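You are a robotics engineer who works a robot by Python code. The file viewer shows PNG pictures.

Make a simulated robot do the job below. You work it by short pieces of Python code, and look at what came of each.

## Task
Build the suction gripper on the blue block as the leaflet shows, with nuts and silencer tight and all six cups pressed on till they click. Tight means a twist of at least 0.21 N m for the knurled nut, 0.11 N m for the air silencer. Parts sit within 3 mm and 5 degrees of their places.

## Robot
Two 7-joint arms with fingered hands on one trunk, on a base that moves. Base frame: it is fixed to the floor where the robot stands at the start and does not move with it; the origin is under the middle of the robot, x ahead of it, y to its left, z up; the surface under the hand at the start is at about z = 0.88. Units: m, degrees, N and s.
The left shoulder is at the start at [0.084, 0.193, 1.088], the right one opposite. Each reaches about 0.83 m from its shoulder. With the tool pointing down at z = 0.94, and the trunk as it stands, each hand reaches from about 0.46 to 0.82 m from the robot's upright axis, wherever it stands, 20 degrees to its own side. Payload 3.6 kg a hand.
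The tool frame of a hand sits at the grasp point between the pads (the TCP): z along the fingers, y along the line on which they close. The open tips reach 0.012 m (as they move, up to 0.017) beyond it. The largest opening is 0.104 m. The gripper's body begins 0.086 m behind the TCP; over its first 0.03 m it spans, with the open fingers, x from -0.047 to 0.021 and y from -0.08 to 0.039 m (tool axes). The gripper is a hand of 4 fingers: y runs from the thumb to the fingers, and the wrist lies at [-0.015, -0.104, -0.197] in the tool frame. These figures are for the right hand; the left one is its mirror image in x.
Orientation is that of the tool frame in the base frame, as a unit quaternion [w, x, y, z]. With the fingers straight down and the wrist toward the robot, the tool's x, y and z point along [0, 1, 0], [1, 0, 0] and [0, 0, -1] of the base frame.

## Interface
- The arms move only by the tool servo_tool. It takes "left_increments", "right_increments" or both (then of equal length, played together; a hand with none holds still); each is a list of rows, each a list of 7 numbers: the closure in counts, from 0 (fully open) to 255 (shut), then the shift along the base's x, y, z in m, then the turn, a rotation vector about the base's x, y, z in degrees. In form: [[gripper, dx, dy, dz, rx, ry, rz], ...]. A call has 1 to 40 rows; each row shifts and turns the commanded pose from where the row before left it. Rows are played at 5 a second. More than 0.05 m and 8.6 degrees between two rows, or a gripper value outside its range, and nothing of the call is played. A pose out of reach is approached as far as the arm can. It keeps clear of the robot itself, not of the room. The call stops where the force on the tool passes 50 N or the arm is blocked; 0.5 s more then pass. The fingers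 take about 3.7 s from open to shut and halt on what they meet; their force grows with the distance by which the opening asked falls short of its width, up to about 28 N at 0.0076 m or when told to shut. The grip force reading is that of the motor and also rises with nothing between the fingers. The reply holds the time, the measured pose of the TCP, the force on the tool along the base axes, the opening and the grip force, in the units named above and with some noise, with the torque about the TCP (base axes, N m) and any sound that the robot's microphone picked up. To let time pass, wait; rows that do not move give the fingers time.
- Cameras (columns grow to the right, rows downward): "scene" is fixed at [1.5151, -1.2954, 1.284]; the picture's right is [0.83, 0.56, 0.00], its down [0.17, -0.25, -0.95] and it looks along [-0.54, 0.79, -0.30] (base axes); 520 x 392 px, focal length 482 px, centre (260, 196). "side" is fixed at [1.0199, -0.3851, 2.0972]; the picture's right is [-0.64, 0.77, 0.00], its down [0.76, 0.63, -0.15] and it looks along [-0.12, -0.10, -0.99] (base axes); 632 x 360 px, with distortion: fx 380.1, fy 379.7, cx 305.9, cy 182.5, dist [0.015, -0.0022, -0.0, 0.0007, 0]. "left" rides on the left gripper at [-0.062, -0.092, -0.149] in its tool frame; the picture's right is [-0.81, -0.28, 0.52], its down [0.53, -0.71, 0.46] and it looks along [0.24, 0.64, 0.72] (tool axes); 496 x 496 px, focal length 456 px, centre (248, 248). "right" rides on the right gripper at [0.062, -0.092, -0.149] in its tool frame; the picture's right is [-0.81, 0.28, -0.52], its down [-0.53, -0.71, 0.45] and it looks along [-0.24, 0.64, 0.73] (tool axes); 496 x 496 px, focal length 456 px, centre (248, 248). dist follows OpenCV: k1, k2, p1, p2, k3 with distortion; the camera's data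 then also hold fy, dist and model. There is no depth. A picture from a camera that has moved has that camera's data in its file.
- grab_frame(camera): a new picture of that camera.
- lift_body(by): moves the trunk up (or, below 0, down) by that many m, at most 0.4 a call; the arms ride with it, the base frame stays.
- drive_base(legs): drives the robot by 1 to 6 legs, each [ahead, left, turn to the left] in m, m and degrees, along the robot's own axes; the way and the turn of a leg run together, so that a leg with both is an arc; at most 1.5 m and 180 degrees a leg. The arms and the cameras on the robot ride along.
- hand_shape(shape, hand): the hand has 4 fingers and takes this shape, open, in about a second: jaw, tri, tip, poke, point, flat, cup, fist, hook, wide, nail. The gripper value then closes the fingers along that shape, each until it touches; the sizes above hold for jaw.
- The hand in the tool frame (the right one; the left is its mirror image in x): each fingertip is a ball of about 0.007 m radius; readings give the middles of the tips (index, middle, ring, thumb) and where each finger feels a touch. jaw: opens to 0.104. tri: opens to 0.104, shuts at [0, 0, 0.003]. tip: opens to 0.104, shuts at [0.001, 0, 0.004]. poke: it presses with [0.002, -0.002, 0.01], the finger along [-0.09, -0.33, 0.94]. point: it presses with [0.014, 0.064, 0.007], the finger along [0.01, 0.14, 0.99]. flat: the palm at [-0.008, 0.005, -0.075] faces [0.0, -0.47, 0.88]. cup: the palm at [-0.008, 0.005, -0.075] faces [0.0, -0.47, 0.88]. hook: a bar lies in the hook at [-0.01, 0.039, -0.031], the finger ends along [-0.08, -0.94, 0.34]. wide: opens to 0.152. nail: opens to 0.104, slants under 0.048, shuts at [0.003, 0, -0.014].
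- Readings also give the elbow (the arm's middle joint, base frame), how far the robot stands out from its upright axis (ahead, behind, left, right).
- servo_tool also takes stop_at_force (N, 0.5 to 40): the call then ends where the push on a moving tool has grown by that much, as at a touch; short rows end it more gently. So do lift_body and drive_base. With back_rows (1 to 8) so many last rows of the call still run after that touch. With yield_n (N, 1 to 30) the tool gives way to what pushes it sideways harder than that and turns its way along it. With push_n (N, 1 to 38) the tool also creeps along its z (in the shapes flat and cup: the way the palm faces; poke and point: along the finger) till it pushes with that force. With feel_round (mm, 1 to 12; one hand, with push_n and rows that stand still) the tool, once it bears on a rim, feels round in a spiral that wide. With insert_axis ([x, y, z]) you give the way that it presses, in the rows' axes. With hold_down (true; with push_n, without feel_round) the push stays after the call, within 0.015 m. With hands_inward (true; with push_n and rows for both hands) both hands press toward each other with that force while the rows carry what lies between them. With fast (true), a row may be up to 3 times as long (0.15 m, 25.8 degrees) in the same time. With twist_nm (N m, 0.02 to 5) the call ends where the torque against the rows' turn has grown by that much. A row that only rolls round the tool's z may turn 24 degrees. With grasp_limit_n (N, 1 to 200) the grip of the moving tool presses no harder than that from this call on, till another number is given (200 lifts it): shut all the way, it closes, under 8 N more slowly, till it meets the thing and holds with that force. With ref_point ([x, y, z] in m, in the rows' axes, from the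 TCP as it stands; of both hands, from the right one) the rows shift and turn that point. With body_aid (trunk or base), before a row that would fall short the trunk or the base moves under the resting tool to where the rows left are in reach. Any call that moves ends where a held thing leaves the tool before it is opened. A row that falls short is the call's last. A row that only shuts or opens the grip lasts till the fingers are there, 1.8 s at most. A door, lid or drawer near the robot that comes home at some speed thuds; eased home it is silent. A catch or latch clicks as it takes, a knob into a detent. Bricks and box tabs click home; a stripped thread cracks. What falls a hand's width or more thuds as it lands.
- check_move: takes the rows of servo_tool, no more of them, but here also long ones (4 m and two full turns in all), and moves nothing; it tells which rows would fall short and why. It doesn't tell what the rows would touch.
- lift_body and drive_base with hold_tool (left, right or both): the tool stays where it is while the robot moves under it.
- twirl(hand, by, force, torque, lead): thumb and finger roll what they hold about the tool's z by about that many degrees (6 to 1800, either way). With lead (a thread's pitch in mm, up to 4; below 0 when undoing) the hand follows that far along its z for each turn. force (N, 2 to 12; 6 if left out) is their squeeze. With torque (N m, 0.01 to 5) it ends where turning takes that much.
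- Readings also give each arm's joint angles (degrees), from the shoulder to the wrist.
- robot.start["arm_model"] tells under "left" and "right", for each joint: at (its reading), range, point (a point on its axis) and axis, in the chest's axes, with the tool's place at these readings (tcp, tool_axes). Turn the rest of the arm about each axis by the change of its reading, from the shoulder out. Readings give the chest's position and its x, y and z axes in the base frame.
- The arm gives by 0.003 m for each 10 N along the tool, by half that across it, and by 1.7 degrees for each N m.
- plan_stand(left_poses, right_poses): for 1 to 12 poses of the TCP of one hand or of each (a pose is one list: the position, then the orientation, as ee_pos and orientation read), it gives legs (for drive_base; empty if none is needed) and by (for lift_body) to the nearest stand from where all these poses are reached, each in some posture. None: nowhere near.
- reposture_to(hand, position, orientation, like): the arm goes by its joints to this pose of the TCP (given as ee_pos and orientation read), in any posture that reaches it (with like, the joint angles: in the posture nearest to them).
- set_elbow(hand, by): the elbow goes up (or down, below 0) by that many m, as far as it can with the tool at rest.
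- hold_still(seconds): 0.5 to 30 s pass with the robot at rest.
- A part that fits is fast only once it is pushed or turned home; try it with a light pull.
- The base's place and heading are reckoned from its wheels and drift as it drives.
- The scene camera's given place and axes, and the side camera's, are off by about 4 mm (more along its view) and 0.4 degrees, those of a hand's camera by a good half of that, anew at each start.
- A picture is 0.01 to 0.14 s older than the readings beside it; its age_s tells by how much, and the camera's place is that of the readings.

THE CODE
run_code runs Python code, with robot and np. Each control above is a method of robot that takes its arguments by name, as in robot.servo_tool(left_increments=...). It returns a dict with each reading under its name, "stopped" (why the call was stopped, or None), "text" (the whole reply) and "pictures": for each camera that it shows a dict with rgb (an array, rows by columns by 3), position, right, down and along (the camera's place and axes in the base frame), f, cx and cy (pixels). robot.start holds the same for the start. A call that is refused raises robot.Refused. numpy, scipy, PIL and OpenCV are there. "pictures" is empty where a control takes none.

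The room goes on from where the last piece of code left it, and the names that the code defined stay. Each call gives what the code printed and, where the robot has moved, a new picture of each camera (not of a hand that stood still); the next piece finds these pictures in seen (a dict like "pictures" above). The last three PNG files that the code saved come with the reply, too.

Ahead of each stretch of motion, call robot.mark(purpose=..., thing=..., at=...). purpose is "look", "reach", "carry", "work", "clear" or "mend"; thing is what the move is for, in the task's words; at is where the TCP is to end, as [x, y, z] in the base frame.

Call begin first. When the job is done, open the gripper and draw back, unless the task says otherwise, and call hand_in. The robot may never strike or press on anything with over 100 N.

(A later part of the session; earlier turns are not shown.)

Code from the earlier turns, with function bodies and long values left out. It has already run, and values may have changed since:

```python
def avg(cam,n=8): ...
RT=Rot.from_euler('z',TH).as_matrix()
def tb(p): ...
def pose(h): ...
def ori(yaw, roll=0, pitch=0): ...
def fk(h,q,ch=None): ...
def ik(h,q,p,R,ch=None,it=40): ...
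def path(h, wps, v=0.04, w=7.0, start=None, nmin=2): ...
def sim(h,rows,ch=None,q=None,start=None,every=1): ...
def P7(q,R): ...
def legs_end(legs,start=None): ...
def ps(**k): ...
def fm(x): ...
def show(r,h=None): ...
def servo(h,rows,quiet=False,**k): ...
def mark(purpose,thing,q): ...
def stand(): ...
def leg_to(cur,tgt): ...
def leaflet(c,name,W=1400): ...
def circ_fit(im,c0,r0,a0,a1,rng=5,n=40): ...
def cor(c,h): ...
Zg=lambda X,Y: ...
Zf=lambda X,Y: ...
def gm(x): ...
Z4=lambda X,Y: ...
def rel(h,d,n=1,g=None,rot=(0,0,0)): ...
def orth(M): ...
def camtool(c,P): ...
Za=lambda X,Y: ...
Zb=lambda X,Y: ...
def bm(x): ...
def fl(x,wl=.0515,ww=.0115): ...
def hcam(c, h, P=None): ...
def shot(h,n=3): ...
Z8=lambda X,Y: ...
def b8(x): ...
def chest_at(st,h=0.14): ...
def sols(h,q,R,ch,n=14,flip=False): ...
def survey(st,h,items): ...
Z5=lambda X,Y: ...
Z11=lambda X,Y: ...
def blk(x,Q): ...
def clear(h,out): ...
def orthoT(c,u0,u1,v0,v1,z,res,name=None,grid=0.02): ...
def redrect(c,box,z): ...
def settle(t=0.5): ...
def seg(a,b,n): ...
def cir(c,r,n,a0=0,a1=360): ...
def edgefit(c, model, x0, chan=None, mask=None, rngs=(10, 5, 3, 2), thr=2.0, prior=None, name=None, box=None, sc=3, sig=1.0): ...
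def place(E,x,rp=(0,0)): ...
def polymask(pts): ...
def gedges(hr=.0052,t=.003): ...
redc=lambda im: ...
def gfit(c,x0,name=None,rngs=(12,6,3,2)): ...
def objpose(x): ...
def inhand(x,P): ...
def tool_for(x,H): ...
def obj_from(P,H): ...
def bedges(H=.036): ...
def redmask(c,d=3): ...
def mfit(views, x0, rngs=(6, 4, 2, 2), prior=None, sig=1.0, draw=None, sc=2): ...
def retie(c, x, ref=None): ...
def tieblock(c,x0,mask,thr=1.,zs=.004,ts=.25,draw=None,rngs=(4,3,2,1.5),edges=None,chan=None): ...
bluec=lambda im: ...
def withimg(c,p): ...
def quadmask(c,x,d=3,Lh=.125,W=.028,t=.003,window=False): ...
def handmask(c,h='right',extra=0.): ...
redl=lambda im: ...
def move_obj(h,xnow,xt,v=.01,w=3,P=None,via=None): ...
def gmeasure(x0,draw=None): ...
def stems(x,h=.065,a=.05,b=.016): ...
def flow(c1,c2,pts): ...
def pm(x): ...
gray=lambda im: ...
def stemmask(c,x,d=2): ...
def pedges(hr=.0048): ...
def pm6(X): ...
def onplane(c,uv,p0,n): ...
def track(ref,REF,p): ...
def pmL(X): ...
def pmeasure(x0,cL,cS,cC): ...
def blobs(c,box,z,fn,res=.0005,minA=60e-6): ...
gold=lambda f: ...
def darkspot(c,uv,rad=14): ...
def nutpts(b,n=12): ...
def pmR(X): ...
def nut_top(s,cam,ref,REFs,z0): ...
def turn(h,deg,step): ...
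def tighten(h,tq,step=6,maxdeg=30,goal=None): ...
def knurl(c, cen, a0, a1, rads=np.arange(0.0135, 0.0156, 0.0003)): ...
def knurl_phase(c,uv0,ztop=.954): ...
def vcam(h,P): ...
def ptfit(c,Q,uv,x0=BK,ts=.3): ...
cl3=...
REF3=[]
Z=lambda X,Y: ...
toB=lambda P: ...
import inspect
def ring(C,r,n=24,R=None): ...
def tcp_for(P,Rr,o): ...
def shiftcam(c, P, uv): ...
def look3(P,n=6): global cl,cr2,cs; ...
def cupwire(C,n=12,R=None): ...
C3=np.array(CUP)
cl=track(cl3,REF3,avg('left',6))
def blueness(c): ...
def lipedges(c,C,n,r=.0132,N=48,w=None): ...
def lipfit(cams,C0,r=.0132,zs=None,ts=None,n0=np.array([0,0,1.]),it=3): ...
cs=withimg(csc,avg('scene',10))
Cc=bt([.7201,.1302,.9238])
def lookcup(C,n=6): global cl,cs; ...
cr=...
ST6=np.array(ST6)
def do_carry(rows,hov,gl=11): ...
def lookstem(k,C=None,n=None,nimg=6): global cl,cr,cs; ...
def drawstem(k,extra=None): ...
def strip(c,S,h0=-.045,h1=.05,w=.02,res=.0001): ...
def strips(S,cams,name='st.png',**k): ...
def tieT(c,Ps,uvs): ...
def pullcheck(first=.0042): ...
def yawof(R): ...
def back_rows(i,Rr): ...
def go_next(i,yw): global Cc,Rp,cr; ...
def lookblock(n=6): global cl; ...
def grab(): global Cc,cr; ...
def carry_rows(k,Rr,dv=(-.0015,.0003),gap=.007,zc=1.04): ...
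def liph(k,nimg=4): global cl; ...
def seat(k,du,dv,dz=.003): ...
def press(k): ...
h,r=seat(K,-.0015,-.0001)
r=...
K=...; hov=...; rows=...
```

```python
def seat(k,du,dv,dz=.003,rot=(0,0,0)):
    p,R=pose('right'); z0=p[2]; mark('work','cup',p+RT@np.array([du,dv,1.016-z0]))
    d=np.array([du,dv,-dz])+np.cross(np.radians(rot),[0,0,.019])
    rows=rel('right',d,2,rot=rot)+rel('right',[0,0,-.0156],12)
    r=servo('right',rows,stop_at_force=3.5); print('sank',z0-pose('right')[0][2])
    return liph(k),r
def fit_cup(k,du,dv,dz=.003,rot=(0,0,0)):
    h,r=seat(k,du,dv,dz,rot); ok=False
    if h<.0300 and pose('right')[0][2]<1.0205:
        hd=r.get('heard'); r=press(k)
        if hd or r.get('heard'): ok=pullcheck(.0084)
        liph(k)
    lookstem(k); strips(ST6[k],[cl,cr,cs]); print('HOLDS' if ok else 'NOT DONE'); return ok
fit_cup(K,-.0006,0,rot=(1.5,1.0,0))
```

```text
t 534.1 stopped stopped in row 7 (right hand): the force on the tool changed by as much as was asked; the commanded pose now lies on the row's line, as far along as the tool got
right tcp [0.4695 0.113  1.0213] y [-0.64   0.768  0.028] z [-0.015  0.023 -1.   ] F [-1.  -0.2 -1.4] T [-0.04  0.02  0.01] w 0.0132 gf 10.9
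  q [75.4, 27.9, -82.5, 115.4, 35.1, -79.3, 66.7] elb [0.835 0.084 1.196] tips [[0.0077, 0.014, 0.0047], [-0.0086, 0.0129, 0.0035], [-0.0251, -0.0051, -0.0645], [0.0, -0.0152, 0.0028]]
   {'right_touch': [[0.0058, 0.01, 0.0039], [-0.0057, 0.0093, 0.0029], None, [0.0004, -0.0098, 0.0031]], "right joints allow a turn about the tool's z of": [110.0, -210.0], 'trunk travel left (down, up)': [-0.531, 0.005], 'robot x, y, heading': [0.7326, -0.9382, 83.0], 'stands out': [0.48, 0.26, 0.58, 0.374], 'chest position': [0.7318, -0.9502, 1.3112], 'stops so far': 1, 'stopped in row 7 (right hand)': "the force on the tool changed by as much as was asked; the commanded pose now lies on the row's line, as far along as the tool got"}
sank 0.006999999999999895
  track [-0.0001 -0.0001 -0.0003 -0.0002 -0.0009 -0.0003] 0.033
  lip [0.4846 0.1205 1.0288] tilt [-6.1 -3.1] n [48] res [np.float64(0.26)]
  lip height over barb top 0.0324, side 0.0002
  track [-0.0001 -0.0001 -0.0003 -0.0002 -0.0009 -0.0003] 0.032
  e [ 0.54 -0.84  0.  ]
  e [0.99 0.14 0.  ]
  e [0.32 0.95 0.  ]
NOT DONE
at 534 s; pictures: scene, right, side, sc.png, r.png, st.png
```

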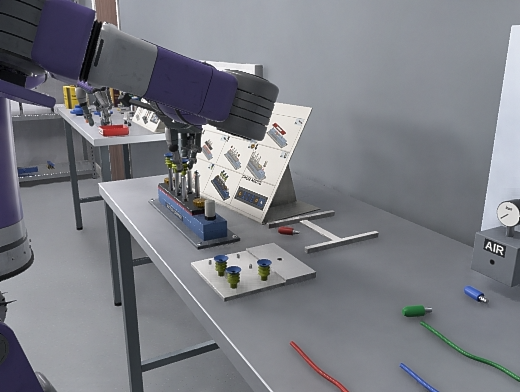

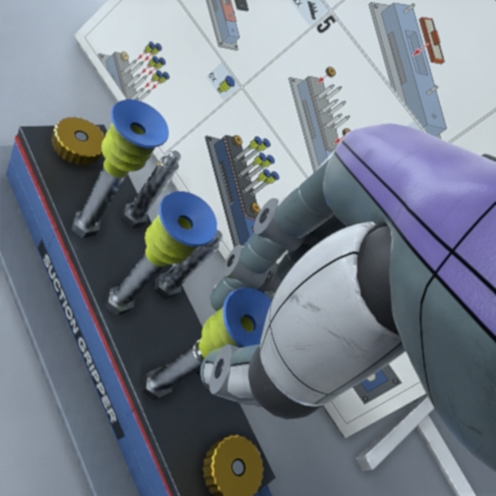

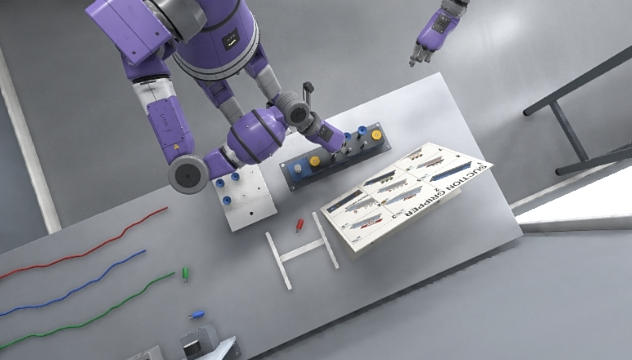

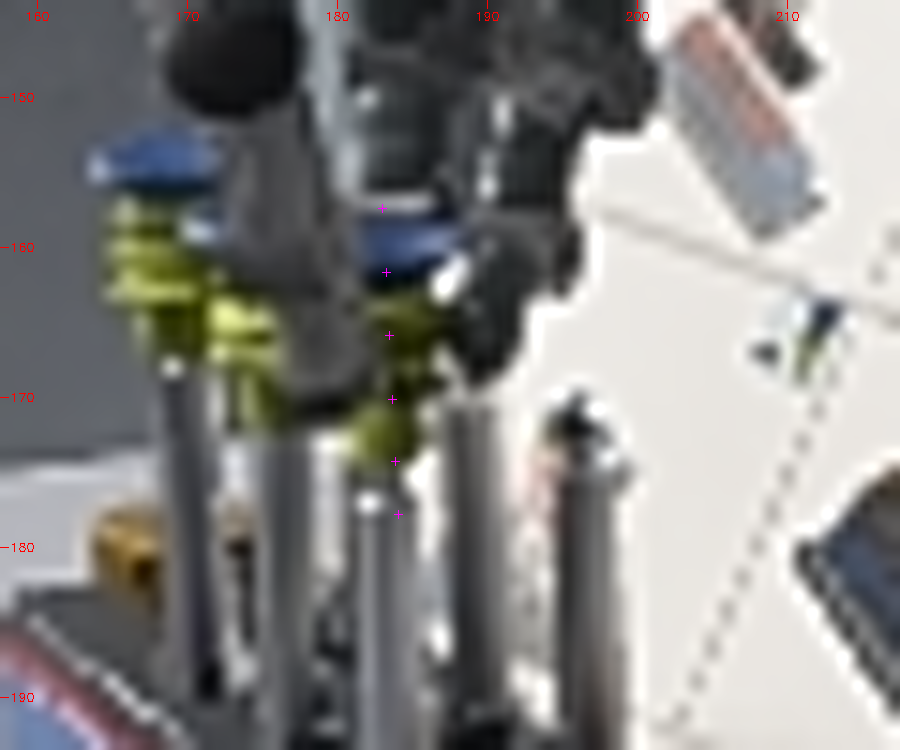

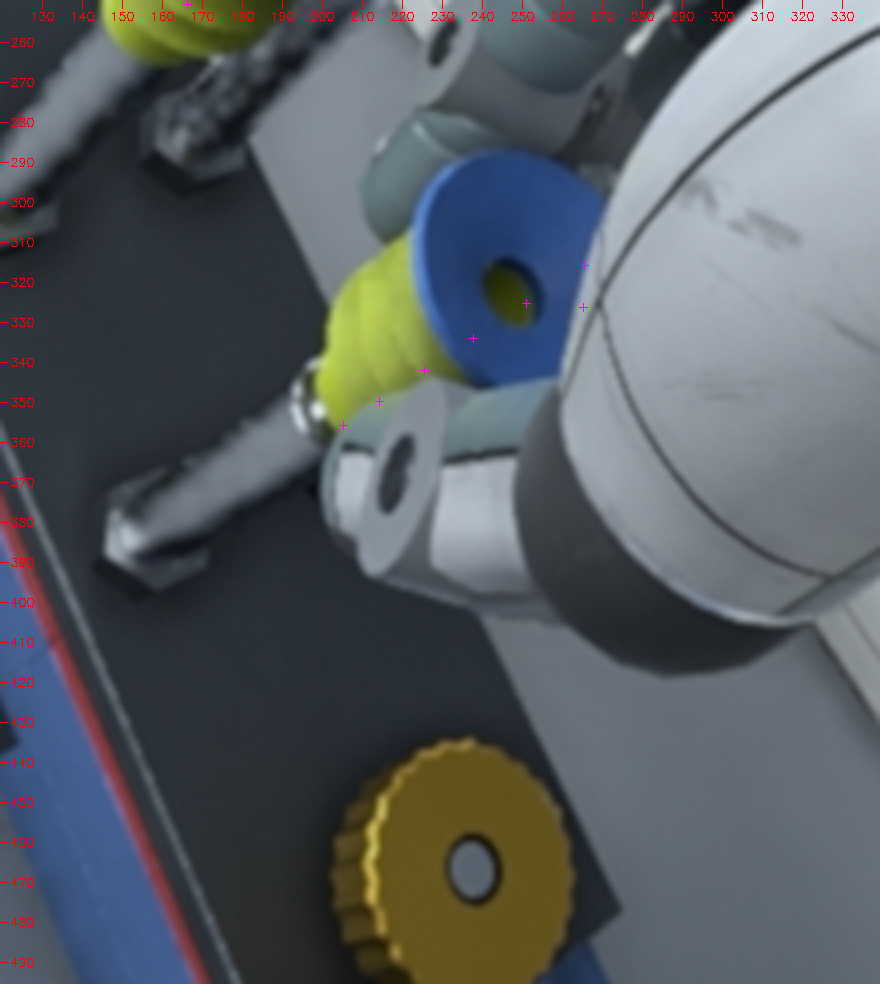

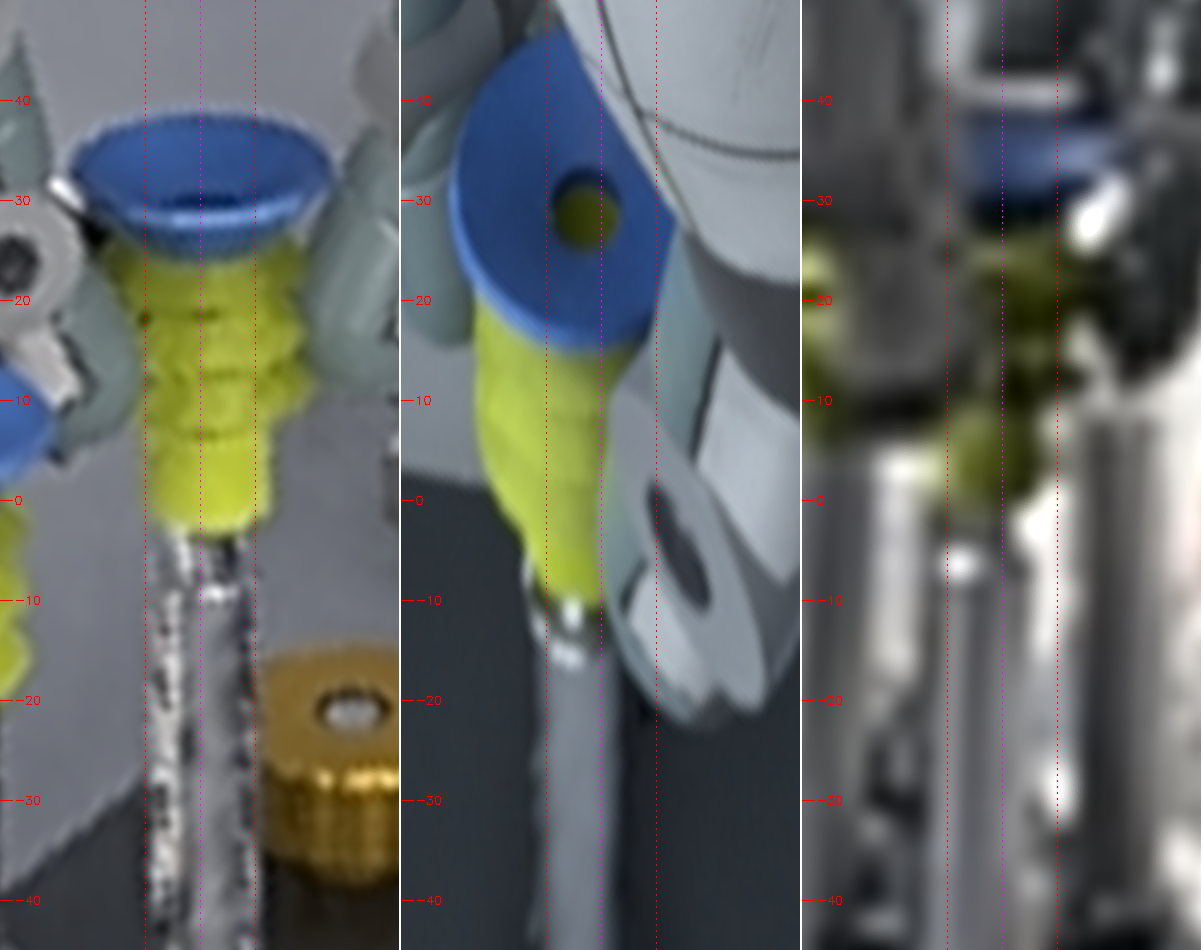

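```python
p,R=pose('right'); mark('work','cup',p-[0,0,.006])
r=servo('right',rel('right',[0,0,0],7),push_n=4); print('sank',p[2]-pose('right')[0][2]); h=liph(K); hd=r.get('heard'); ok=False
if h<.0295:
    r=press(K)
    if hd or r.get('heard'): ok=pullcheck(.0084)
    liph(K)
lookstem(K); strips(ST6[K],[cl,cr,cs]); print(ok)
```

```text
t 535.9 stopped None
right tcp [0.469  0.1132 1.0166] y [-0.64   0.767  0.032] z [-0.019  0.026 -0.999] F [-0.8 -0.9  4. ] T [-0.02  0.04 -0.02] w 0.0132 gf 11.0
  q [74.7, 27.9, -82.7, 115.0, 34.1, -78.5, 66.7] elb [0.838 0.085 1.195] tips [[0.0088, 0.0139, 0.0036], [-0.0086, 0.0129, 0.0035], [-0.0251, -0.0051, -0.0645], [0.0002, -0.0158, 0.0029]]
   {'left_mean force': [-0.09, -0.03, -0.02], 'right_mean force': [-1.78, -1.03, 1.77], 'right_touch': [[0.0058, 0.0095, 0.0044], [-0.0061, 0.0093, 0.0041], None, [0.0007, -0.0098, 0.0024]], "right joints allow a turn about the tool's z of": [120.0, -210.0], 'trunk travel left (down, up)': [-0.531, 0.005], 'robot x, y, heading': [0.7327, -0.9382, 83.0], 'stands out': [0.48, 0.26, 0.58, 0.374], 'chest position': [0.7315, -0.9503, 1.3119], 'stops so far': 1}
sank 0.0047000000000001485
  track [-0.0001 -0.0005  0.0001 -0.0004  0.0001 -0.0001] 0.041
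  lip [0.4822 0.119  1.0249] tilt [-5.3 -2.8] n [48] res [np.float64(0.2)]
  lip height over barb top 0.0275, side 0.0002
t 537.5 stopped None
right tcp [0.4697 0.1129 1.0153] y [-0.64   0.767  0.034] z [-0.02   0.027 -0.999] F [ 1.8 -3.  12.6] T [-0.07  0.03 -0.03] w 0.0139 gf 16.0
  q [74.3, 27.9, -82.8, 114.8, 33.6, -78.2, 66.7] elb [0.837 0.086 1.194] tips [[0.0089, 0.0134, 0.0042], [-0.0098, 0.013, 0.0029], [-0.0251, -0.0051, -0.0645], [-0.0008, -0.0155, 0.0027]]
   {'left_mean force': [-0.15, 0.27, 0.01], 'right_mean force': [-1.39, -2.91, 9.67], 'right_touch': [[0.0072, 0.0089, 0.0036], [-0.0043, 0.0094, 0.0034], None, [-0.0012, -0.0116, 0.0029]], "right joints allow a turn about the tool's z of": [120.0, -210.0], 'trunk travel left (down, up)': [-0.531, 0.005], 'robot x, y, heading': [0.7327, -0.9382, 83.0], 'stands out': [0.48, 0.26, 0.58, 0.374], 'chest position': [0.7311, -0.9511, 1.311], 'heard': 'snap', 'stops so far': 1}
sank 0.0012999999999998568 heard snap
  up 0.0084 F -3.69 [-2.5, -1.0, -3.8] z 1.0161 None
  track [-0.0003  0.      0.0006  0.0005 -0.0003 -0.0003] 0.047
  lip [0.4785 0.1161 1.0256] tilt [-5.6 -2.9] n [48] res [np.float64(0.15)]
  lip height over barb top 0.0263, side 0.0006
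  track [-0.0003  0.      0.0006  0.0006 -0.0003 -0.0003] 0.049
  e [ 0.54 -0.84  0.  ]
  e [0.99 0.14 0.  ]
  e [0.32 0.95 0.  ]
True
at 539 s; pictures: scene, right, side, sc.png, r.png, st.png
```

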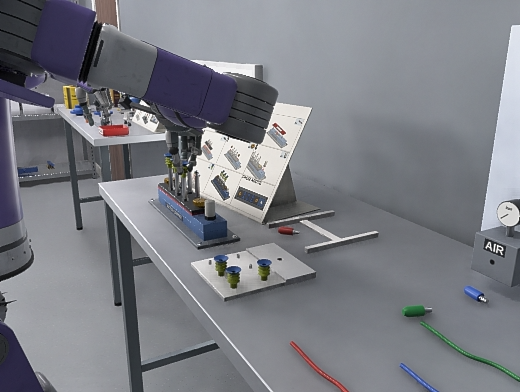

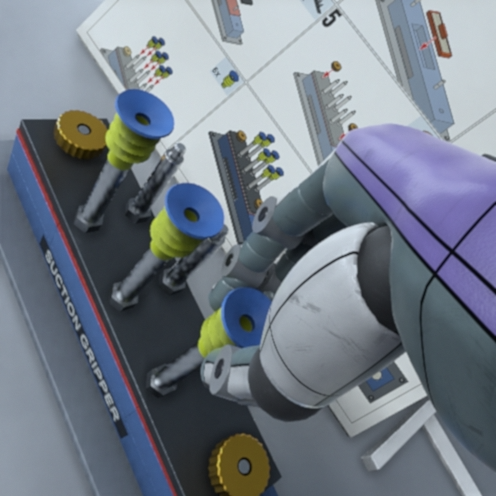

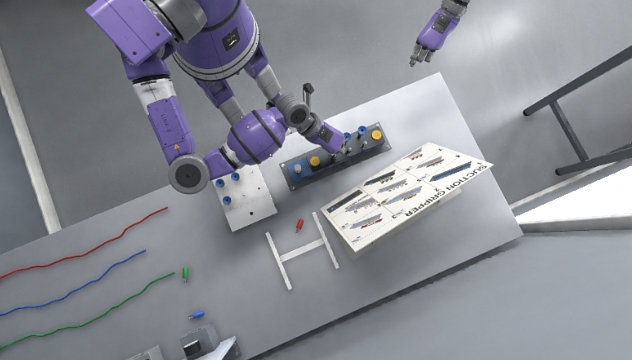

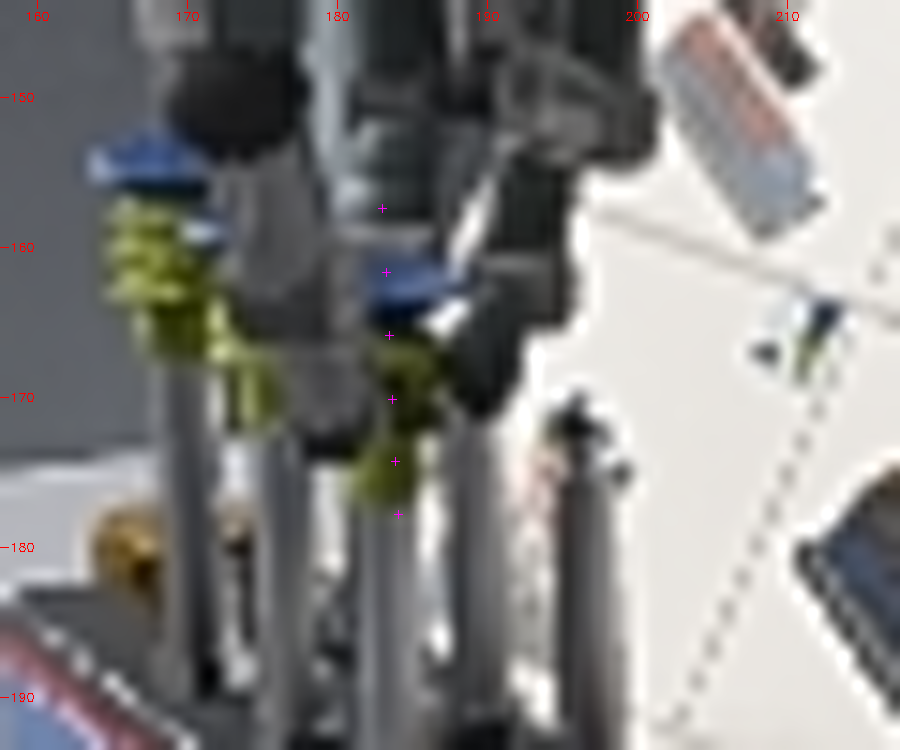

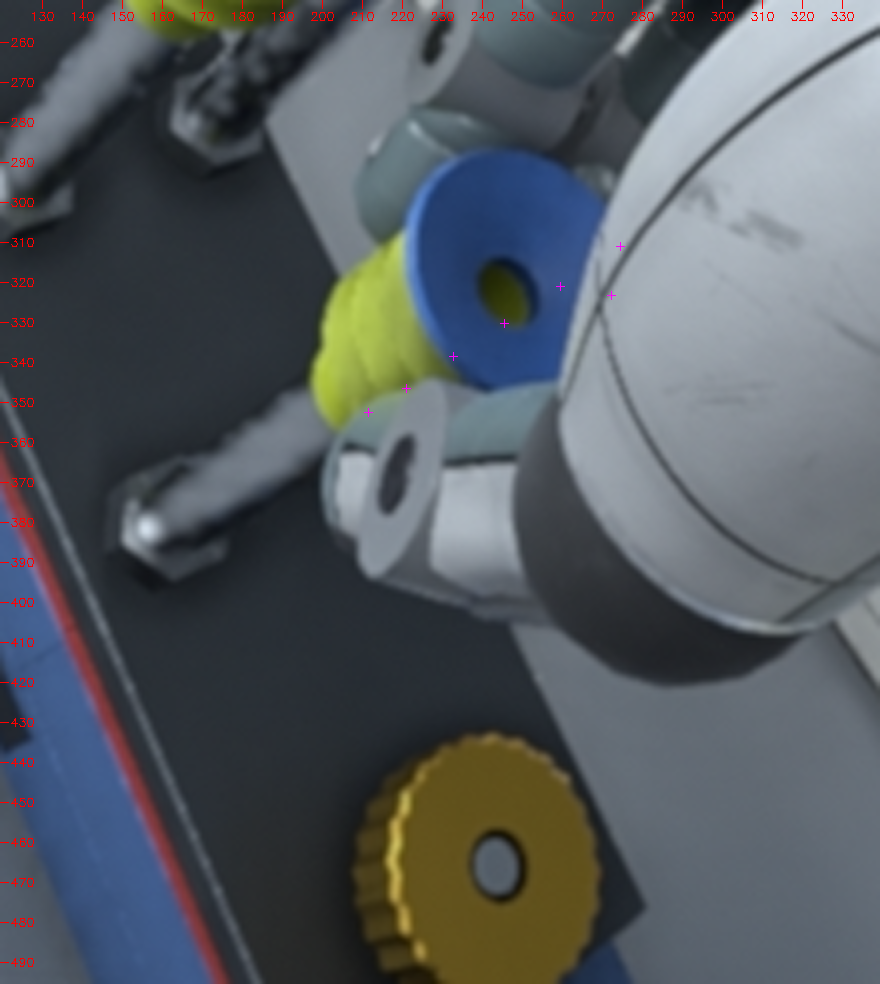

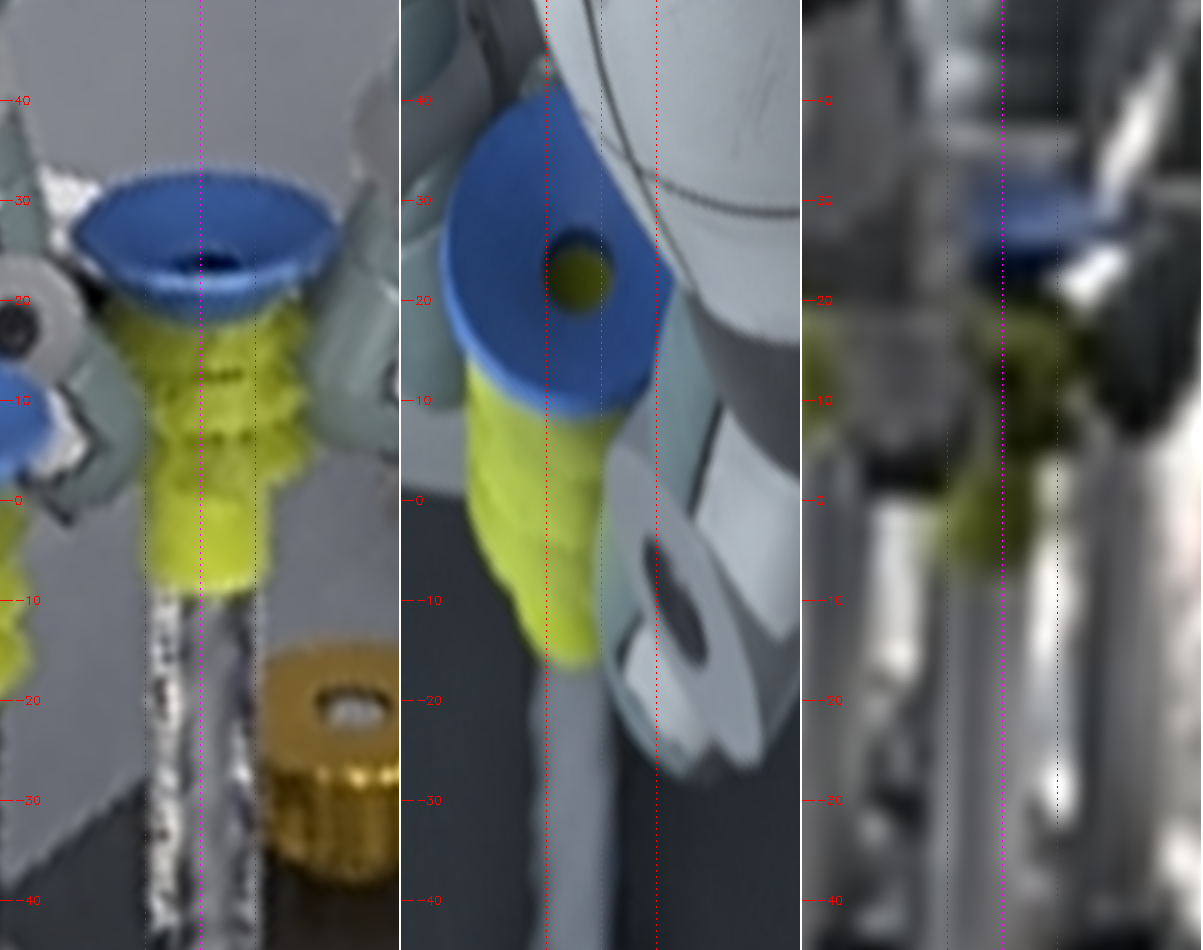

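```python
def fetch(i,yw):
    global Cc
    if not go_next(i,yw): return False
    print(tb(Cc)-tb(C3[i]))
    if np.linalg.norm((Cc-C3[i])[:2])>.003: return False
    Cc[2]=np.clip(Cc[2],.9228,.9242)
    return grab()
ok=fetch(1,135); print(ok)
if ok:
    K=5; rows,hov=carry_rows(K,ori(152),dv=(-.0025,0.0005),gap=.006); o=sim('right',rows,every=2); print(clear('right',o),robot.check_move(right_increments=rows)['text'])
lookblock()
```

```text
0.0355 [-1.1, 0.1, -0.2] None
t 544.5 stopped None
right tcp [0.7749 0.0726 0.9433] y [-0.709  0.705  0.004] z [-0.002  0.003 -1.   ] F [ 0.5 -0.1  0. ] T [-0.   -0.01  0.01] w 0.036 gf 0.1
  q [52.7, 88.3, -86.2, 136.5, 23.5, -35.1, 53.2] elb [ 1.098 -0.076  1.281] tips [[0.0088, 0.0249, 0.0034], [-0.0089, 0.024, 0.0044], [-0.0253, -0.0071, -0.0556], [-0.0002, -0.0258, 0.0028]]
   {"right joints allow a turn about the tool's z of": [110.0, -10.0], 'trunk travel left (down, up)': [-0.531, 0.005], 'robot x, y, heading': [0.7327, -0.9382, 83.0], 'stands out': [0.459, 0.26, 0.58, 0.57], 'chest position': [0.7326, -0.9501, 1.3114], 'stops so far': 1}
  lip [0.7739 0.07   0.9237] tilt [0. 0.] n [48] res [np.float64(0.32)]
[ 0.0011 -0.0007 -0.0015]
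  lip [0.7733 0.0706 0.9237] tilt [ 0. -0.] n [35] res [np.float64(0.51)]
in tool [ 0.0009  0.0011 -0.0125] d [-0.0012  0.0006  0.    ] None
t 548.1 stopped None
right tcp [0.7731 0.0706 0.9117] y [-0.709  0.705  0.004] z [-0.002  0.003 -1.   ] F [-0.7  0.7  0.1] T [ 0.04 -0.    0.01] w 0.0171 gf 6.5
  q [49.0, 84.6, -87.8, 132.4, 15.1, -33.6, 58.7] elb [ 1.089 -0.065  1.266] tips [[0.0092, 0.0155, 0.0043], [-0.0081, 0.0151, 0.0035], [-0.0254, -0.0073, -0.0623], [-0.0001, -0.0153, 0.0021]]
   {'left_mean force': [0.05, 0.24, 0.08], 'right_mean force': [0.11, 0.21, 0.37], 'right_touch': [[0.0064, 0.0115, 0.0035], [-0.0054, 0.011, 0.0042], None, [-0.0002, -0.0087, 0.0028]], "right joints allow a turn about the tool's z of": [120.0, -10.0], 'trunk travel left (down, up)': [-0.531, 0.005], 'robot x, y, heading': [0.7326, -0.9382, 83.0], 'stands out': [0.459, 0.26, 0.58, 0.567], 'chest position': [0.7326, -0.9501, 1.3114], 'stops so far': 1}
True
0 tcp [0.773 0.071 0.916] elb [ 1.091 -0.068  1.267] wr [0.858 0.007 1.112] [ 49.  85. -88. 133.  16. -34.  58.] 0.0001
2 tcp [0.773 0.071 0.936] elb [ 1.096 -0.073  1.278] wr [0.858 0.007 1.133] [ 51.  87. -86. 136.  21. -35.  55.] 0.0
4 tcp [0.739 0.083 0.969] elb [ 1.085 -0.055  1.268] wr [0.825 0.021 1.166] [ 57.  83. -82. 138.  33. -43.  49.] 0.0
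6 tcp [0.687 0.097 0.992] elb [ 1.055 -0.017  1.245] wr [0.777 0.041 1.189] [ 63.  73. -79. 136.  41. -52.  44.] 0.0
8 tcp [0.633 0.112 1.01 ] elb [1.013 0.022 1.229] wr [0.727 0.063 1.208] [ 68.  63. -78. 131.  47. -58.  40.] 0.0
10 tcp [0.583 0.137 1.029] elb [0.966 0.054 1.226] wr [0.68  0.096 1.226] [ 74.  53. -77. 122.  54. -60.  34.] 0.0
12 tcp [0.528 0.147 1.038] elb [0.915 0.077 1.223] wr [0.628 0.111 1.236] [ 77.  43. -78. 114.  57. -61.  31.] 0.0
14 tcp [0.477 0.145 1.035] elb [0.865 0.088 1.216] wr [0.577 0.109 1.232] [ 78.  33. -79. 107.  54. -63.  33.] 0.0
15 tcp [0.469 0.145 1.028] elb [0.856 0.088 1.212] wr [0.568 0.109 1.225] [ 77.  32. -79. 106.  53. -62.  33.] 0.0002
(np.float64(0.14), 15, 'knuck') every row is in reach
right fingertips at the last pose, as now bent (base frame): [[0.761, -0.477, 1.023], [0.775, -0.468, 1.023], [0.801, -0.476, 1.089], [0.785, -0.497, 1.025]]
  track [ 0.0001 -0.0002 -0.0001 -0.      0.     -0.    ] 0.032
at 548 s; pictures: scene, right, side, r.png, l.png
```

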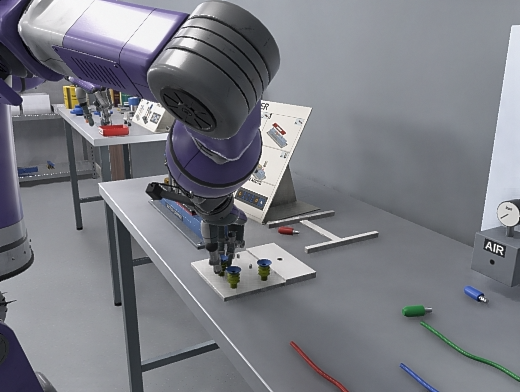

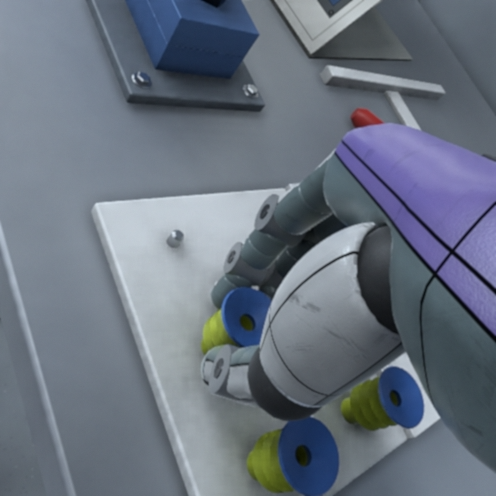

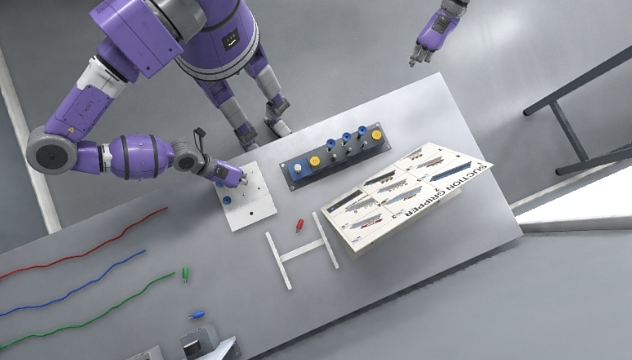

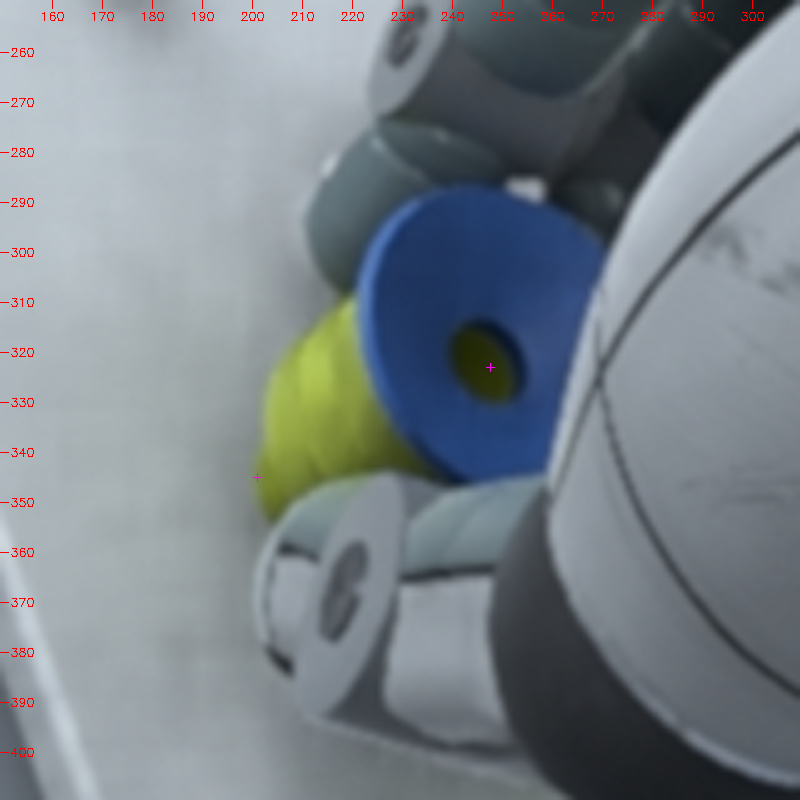

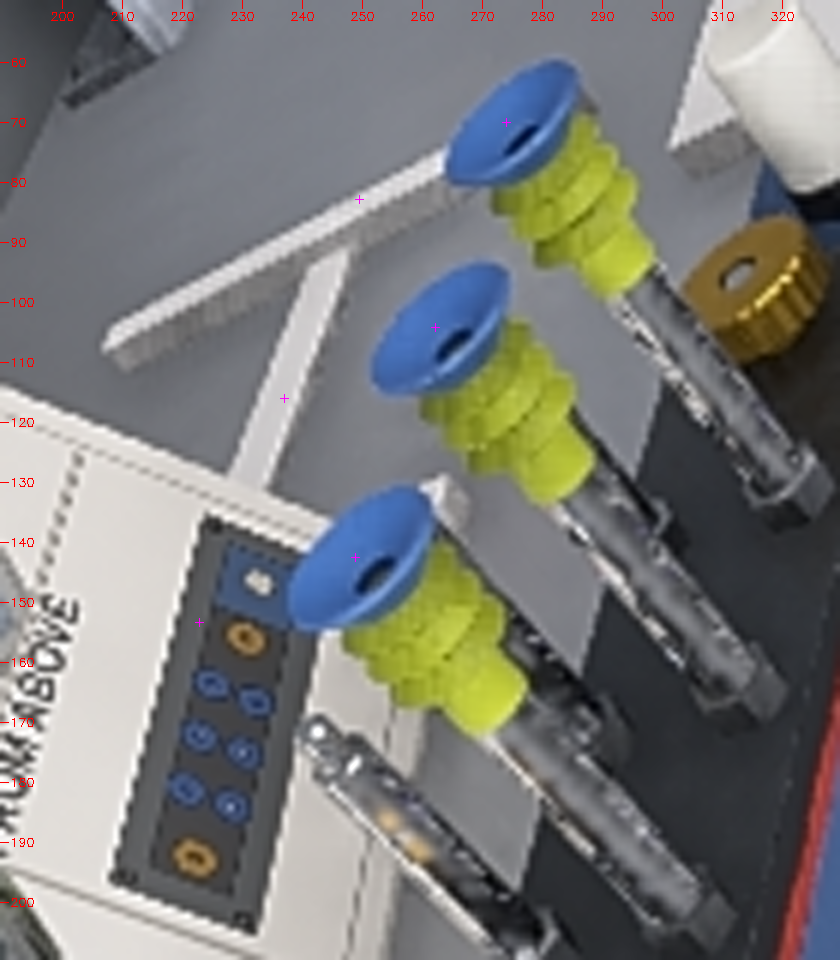

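```python
if do_carry(rows,hov):
    lookstem(K); strips(ST6[K],[cl,cr,cs]); lookblock(3)
```

```text
[0.0, 0.4, -0.3] 0.0164 None
t 552.1 stopped None
right tcp [0.4688 0.1449 1.0291] y [-0.881  0.473 -0.001] z [-0.    -0.003 -1.   ] F [0.8 0.6 0.3] T [ 0.   -0.01  0.  ] w 0.0167 gf 11.2
  q [78.6, 32.1, -81.0, 105.6, 53.8, -61.1, 34.6] elb [0.856 0.089 1.221] tips [[0.0092, 0.0155, 0.0043], [-0.009, 0.0154, 0.0028], [-0.0255, -0.0052, -0.0651], [0.0003, -0.0147, 0.0023]]
   {'right_touch': [[0.0062, 0.011, 0.0043], [-0.0059, 0.011, 0.0031], None, [-0.0003, -0.0088, 0.0023]], "right joints allow a turn about the tool's z of": [160.0, -140.0], 'trunk travel left (down, up)': [-0.531, 0.005], 'robot x, y, heading': [0.7327, -0.9382, 83.0], 'stands out': [0.512, 0.26, 0.58, 0.397], 'chest position': [0.7326, -0.9502, 1.3115], 'stops so far': 1}
  track [ 0.0001 -0.     -0.0001 -0.0001  0.     -0.0002] 0.024
  e [ 0.59 -0.81  0.  ]
  e [0.88 0.48 0.  ]
  e [0.35 0.94 0.  ]
  track [ 0.0001 -0.     -0.0001 -0.0001  0.     -0.0002] 0.022
at 552 s; pictures: scene, right, side, r.png, st.png, l.png
```

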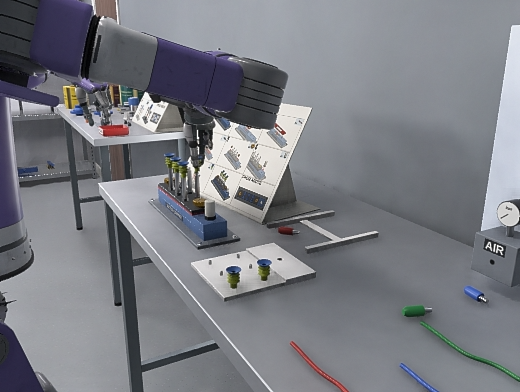

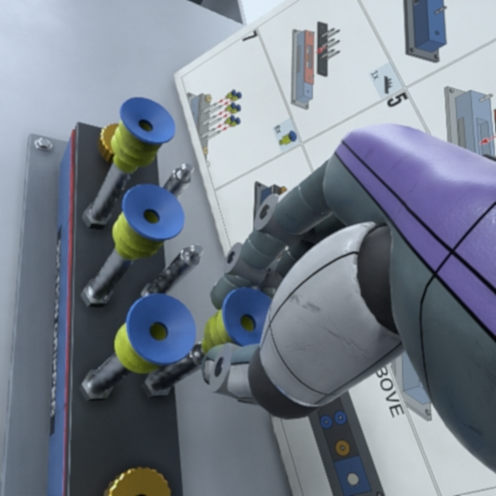

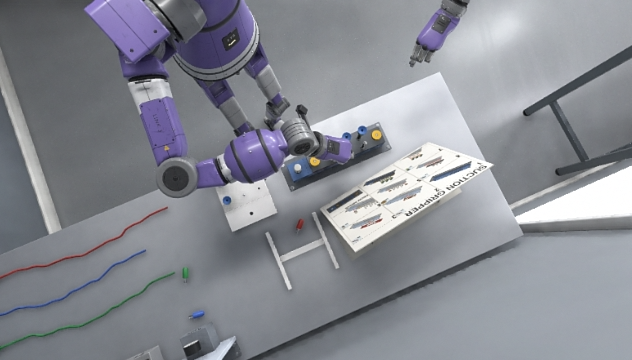

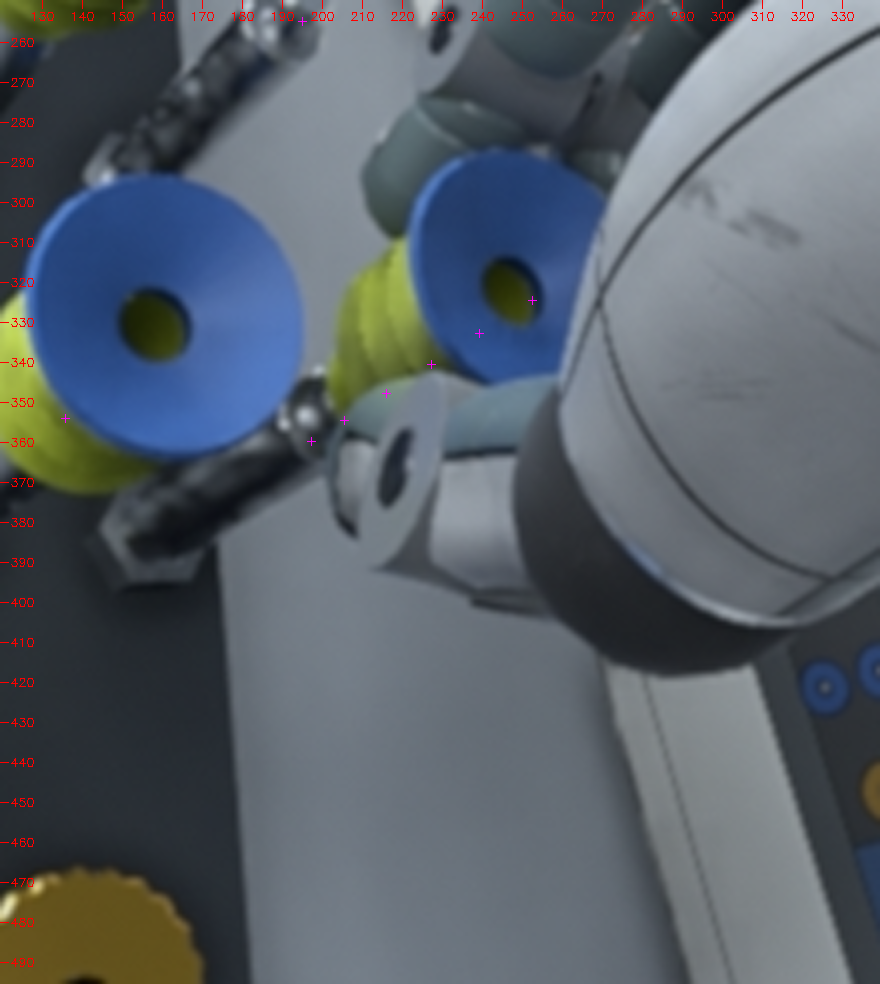

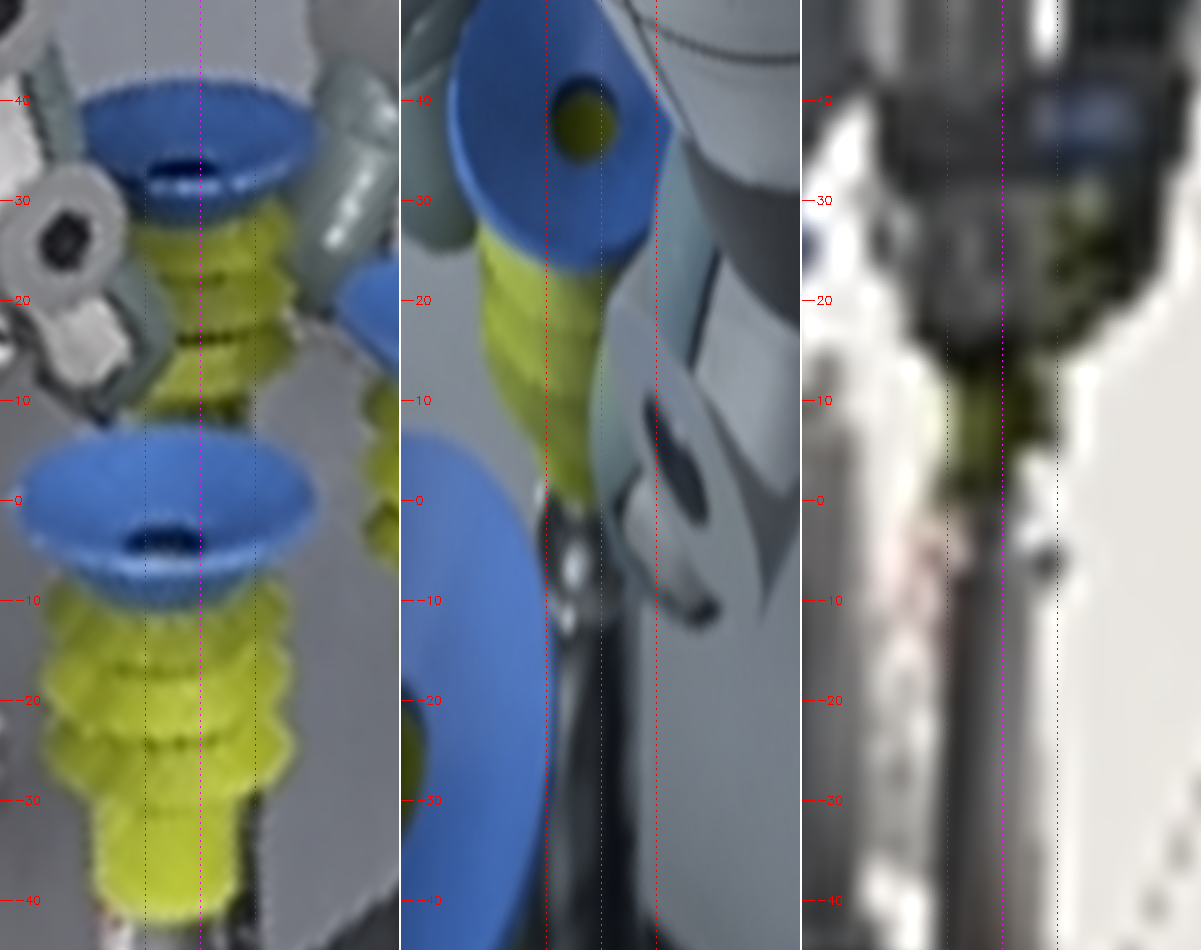

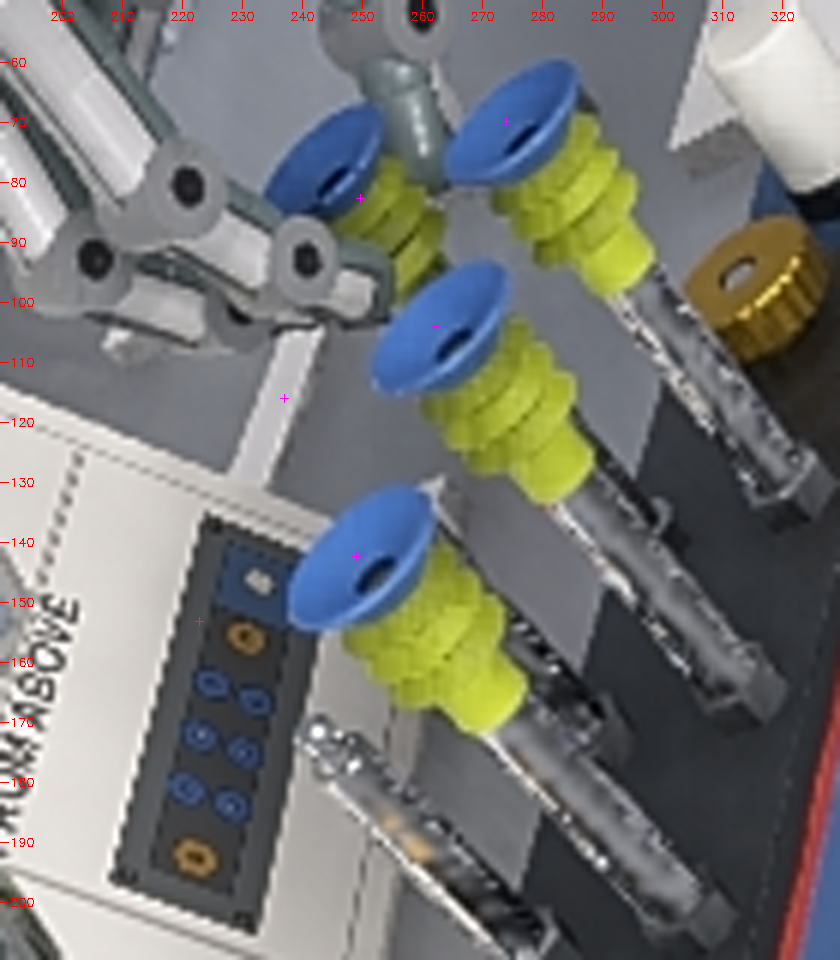

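```python
def fit_cup(k,du,dv,dz=.003,rot=(0,0,0)):
    h,r=seat(k,du,dv,dz,rot); ok=False; hd=r.get('heard')
    if .0295<h<.0335:
        r=servo('right',rel('right',[0,0,0],7),push_n=4); h=liph(k); hd=hd or r.get('heard')
    if h<=.0295 and pose('right')[0][2]<1.022:
        r=press(k)
        if hd or r.get('heard'): ok=pullcheck(.0084)
        liph(k)
    lookstem(k); strips(ST6[k],[cl,cr,cs]); print('HOLDS' if ok else 'NOT DONE'); return ok
fit_cup(K,.0009,-.0012,dz=.001)
```

```text
t 554.7 stopped stopped in row 11 (right hand): the force on the tool changed by as much as was asked; the commanded pose now lies on the row's line, as far along as the tool got
right tcp [0.4693 0.1439 1.0179] y [-0.881  0.473  0.001] z [-0.003 -0.003 -1.   ] F [1.1 0.  0.3] T [ 0.04  0.   -0.02] w 0.0163 gf 11.6
  q [77.6, 32.0, -81.3, 105.5, 52.5, -60.6, 34.9] elb [0.857 0.088 1.214] tips [[0.0077, 0.0147, 0.0026], [-0.0084, 0.0149, 0.0034], [-0.0255, -0.0052, -0.0651], [-0.0003, -0.0141, 0.0034]]
   {'right_touch': [[0.0046, 0.0111, 0.0025], [-0.0053, 0.0107, 0.0036], None, [-0.0008, -0.0088, 0.0028]], "right joints allow a turn about the tool's z of": [160.0, -140.0], 'trunk travel left (down, up)': [-0.531, 0.005], 'robot x, y, heading': [0.7326, -0.9382, 83.0], 'stands out': [0.51, 0.26, 0.58, 0.397], 'chest position': [0.7327, -0.9503, 1.3114], 'stops so far': 1, 'stopped in row 11 (right hand)': "the force on the tool changed by as much as was asked; the commanded pose now lies on the row's line, as far along as the tool got"}
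sank 0.011199999999999877
  track [ 0.0002 -0.0002 -0.0003 -0.0003 -0.0005 -0.0002] 0.039
  lip [0.5129 0.1731 1.0093] tilt [-9.6 -5. ] n [46] res [np.float64(0.36)]
  lip height over barb top 0.0268, side 0.0013
t 556.0 stopped None
right tcp [0.4679 0.1447 1.0172] y [-0.88   0.475  0.004] z [-0.004  0.001 -1.   ] F [ 3.3 -1.2 12.3] T [-0.01 -0.03 -0.04] w 0.0167 gf 16.1
  q [77.1, 31.8, -81.3, 105.2, 52.0, -60.2, 34.8] elb [0.855 0.088 1.214] tips [[0.0087, 0.0128, 0.0032], [-0.0077, 0.0142, 0.0031], [-0.0255, -0.0052, -0.0651], [0.0003, -0.0156, 0.0014]]
   {'left_mean force': [0.1, -0.06, -0.04], 'right_mean force': [1.54, -0.7, 9.47], 'right_touch': [[0.0057, 0.0104, 0.0031], [-0.0057, 0.0102, 0.0039], None, [-0.0006, -0.0099, 0.002]], "right joints allow a turn about the tool's z of": [160.0, -140.0], 'trunk travel left (down, up)': [-0.531, 0.005], 'robot x, y, heading': [0.7327, -0.9382, 83.0], 'stands out': [0.51, 0.26, 0.58, 0.396], 'chest position': [0.7326, -0.9508, 1.312], 'heard': 'snap', 'stops so far': 1}
sank 0.0006999999999999229 heard snap
  up 0.0084 F -2.01 [1.9, 0.9, -2.0] z 1.0167 None
  track [0.0002 0.0001 0.0006 0.0003 0.0001 0.    ] 0.039
  lip [0.5179 0.1762 1.0063] tilt [-8.  -4.2] n [45] res [np.float64(0.23)]
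  lip height over barb top 0.0262, side 0.0016
  track [0.0002 0.0001 0.0006 0.0002 0.0001 0.    ] 0.04
  e [ 0.59 -0.81  0.  ]
  e [0.88 0.48 0.  ]
  e [0.35 0.94 0.  ]
HOLDS
at 557 s; pictures: scene, right, side, sc.png, r.png, st.png
```

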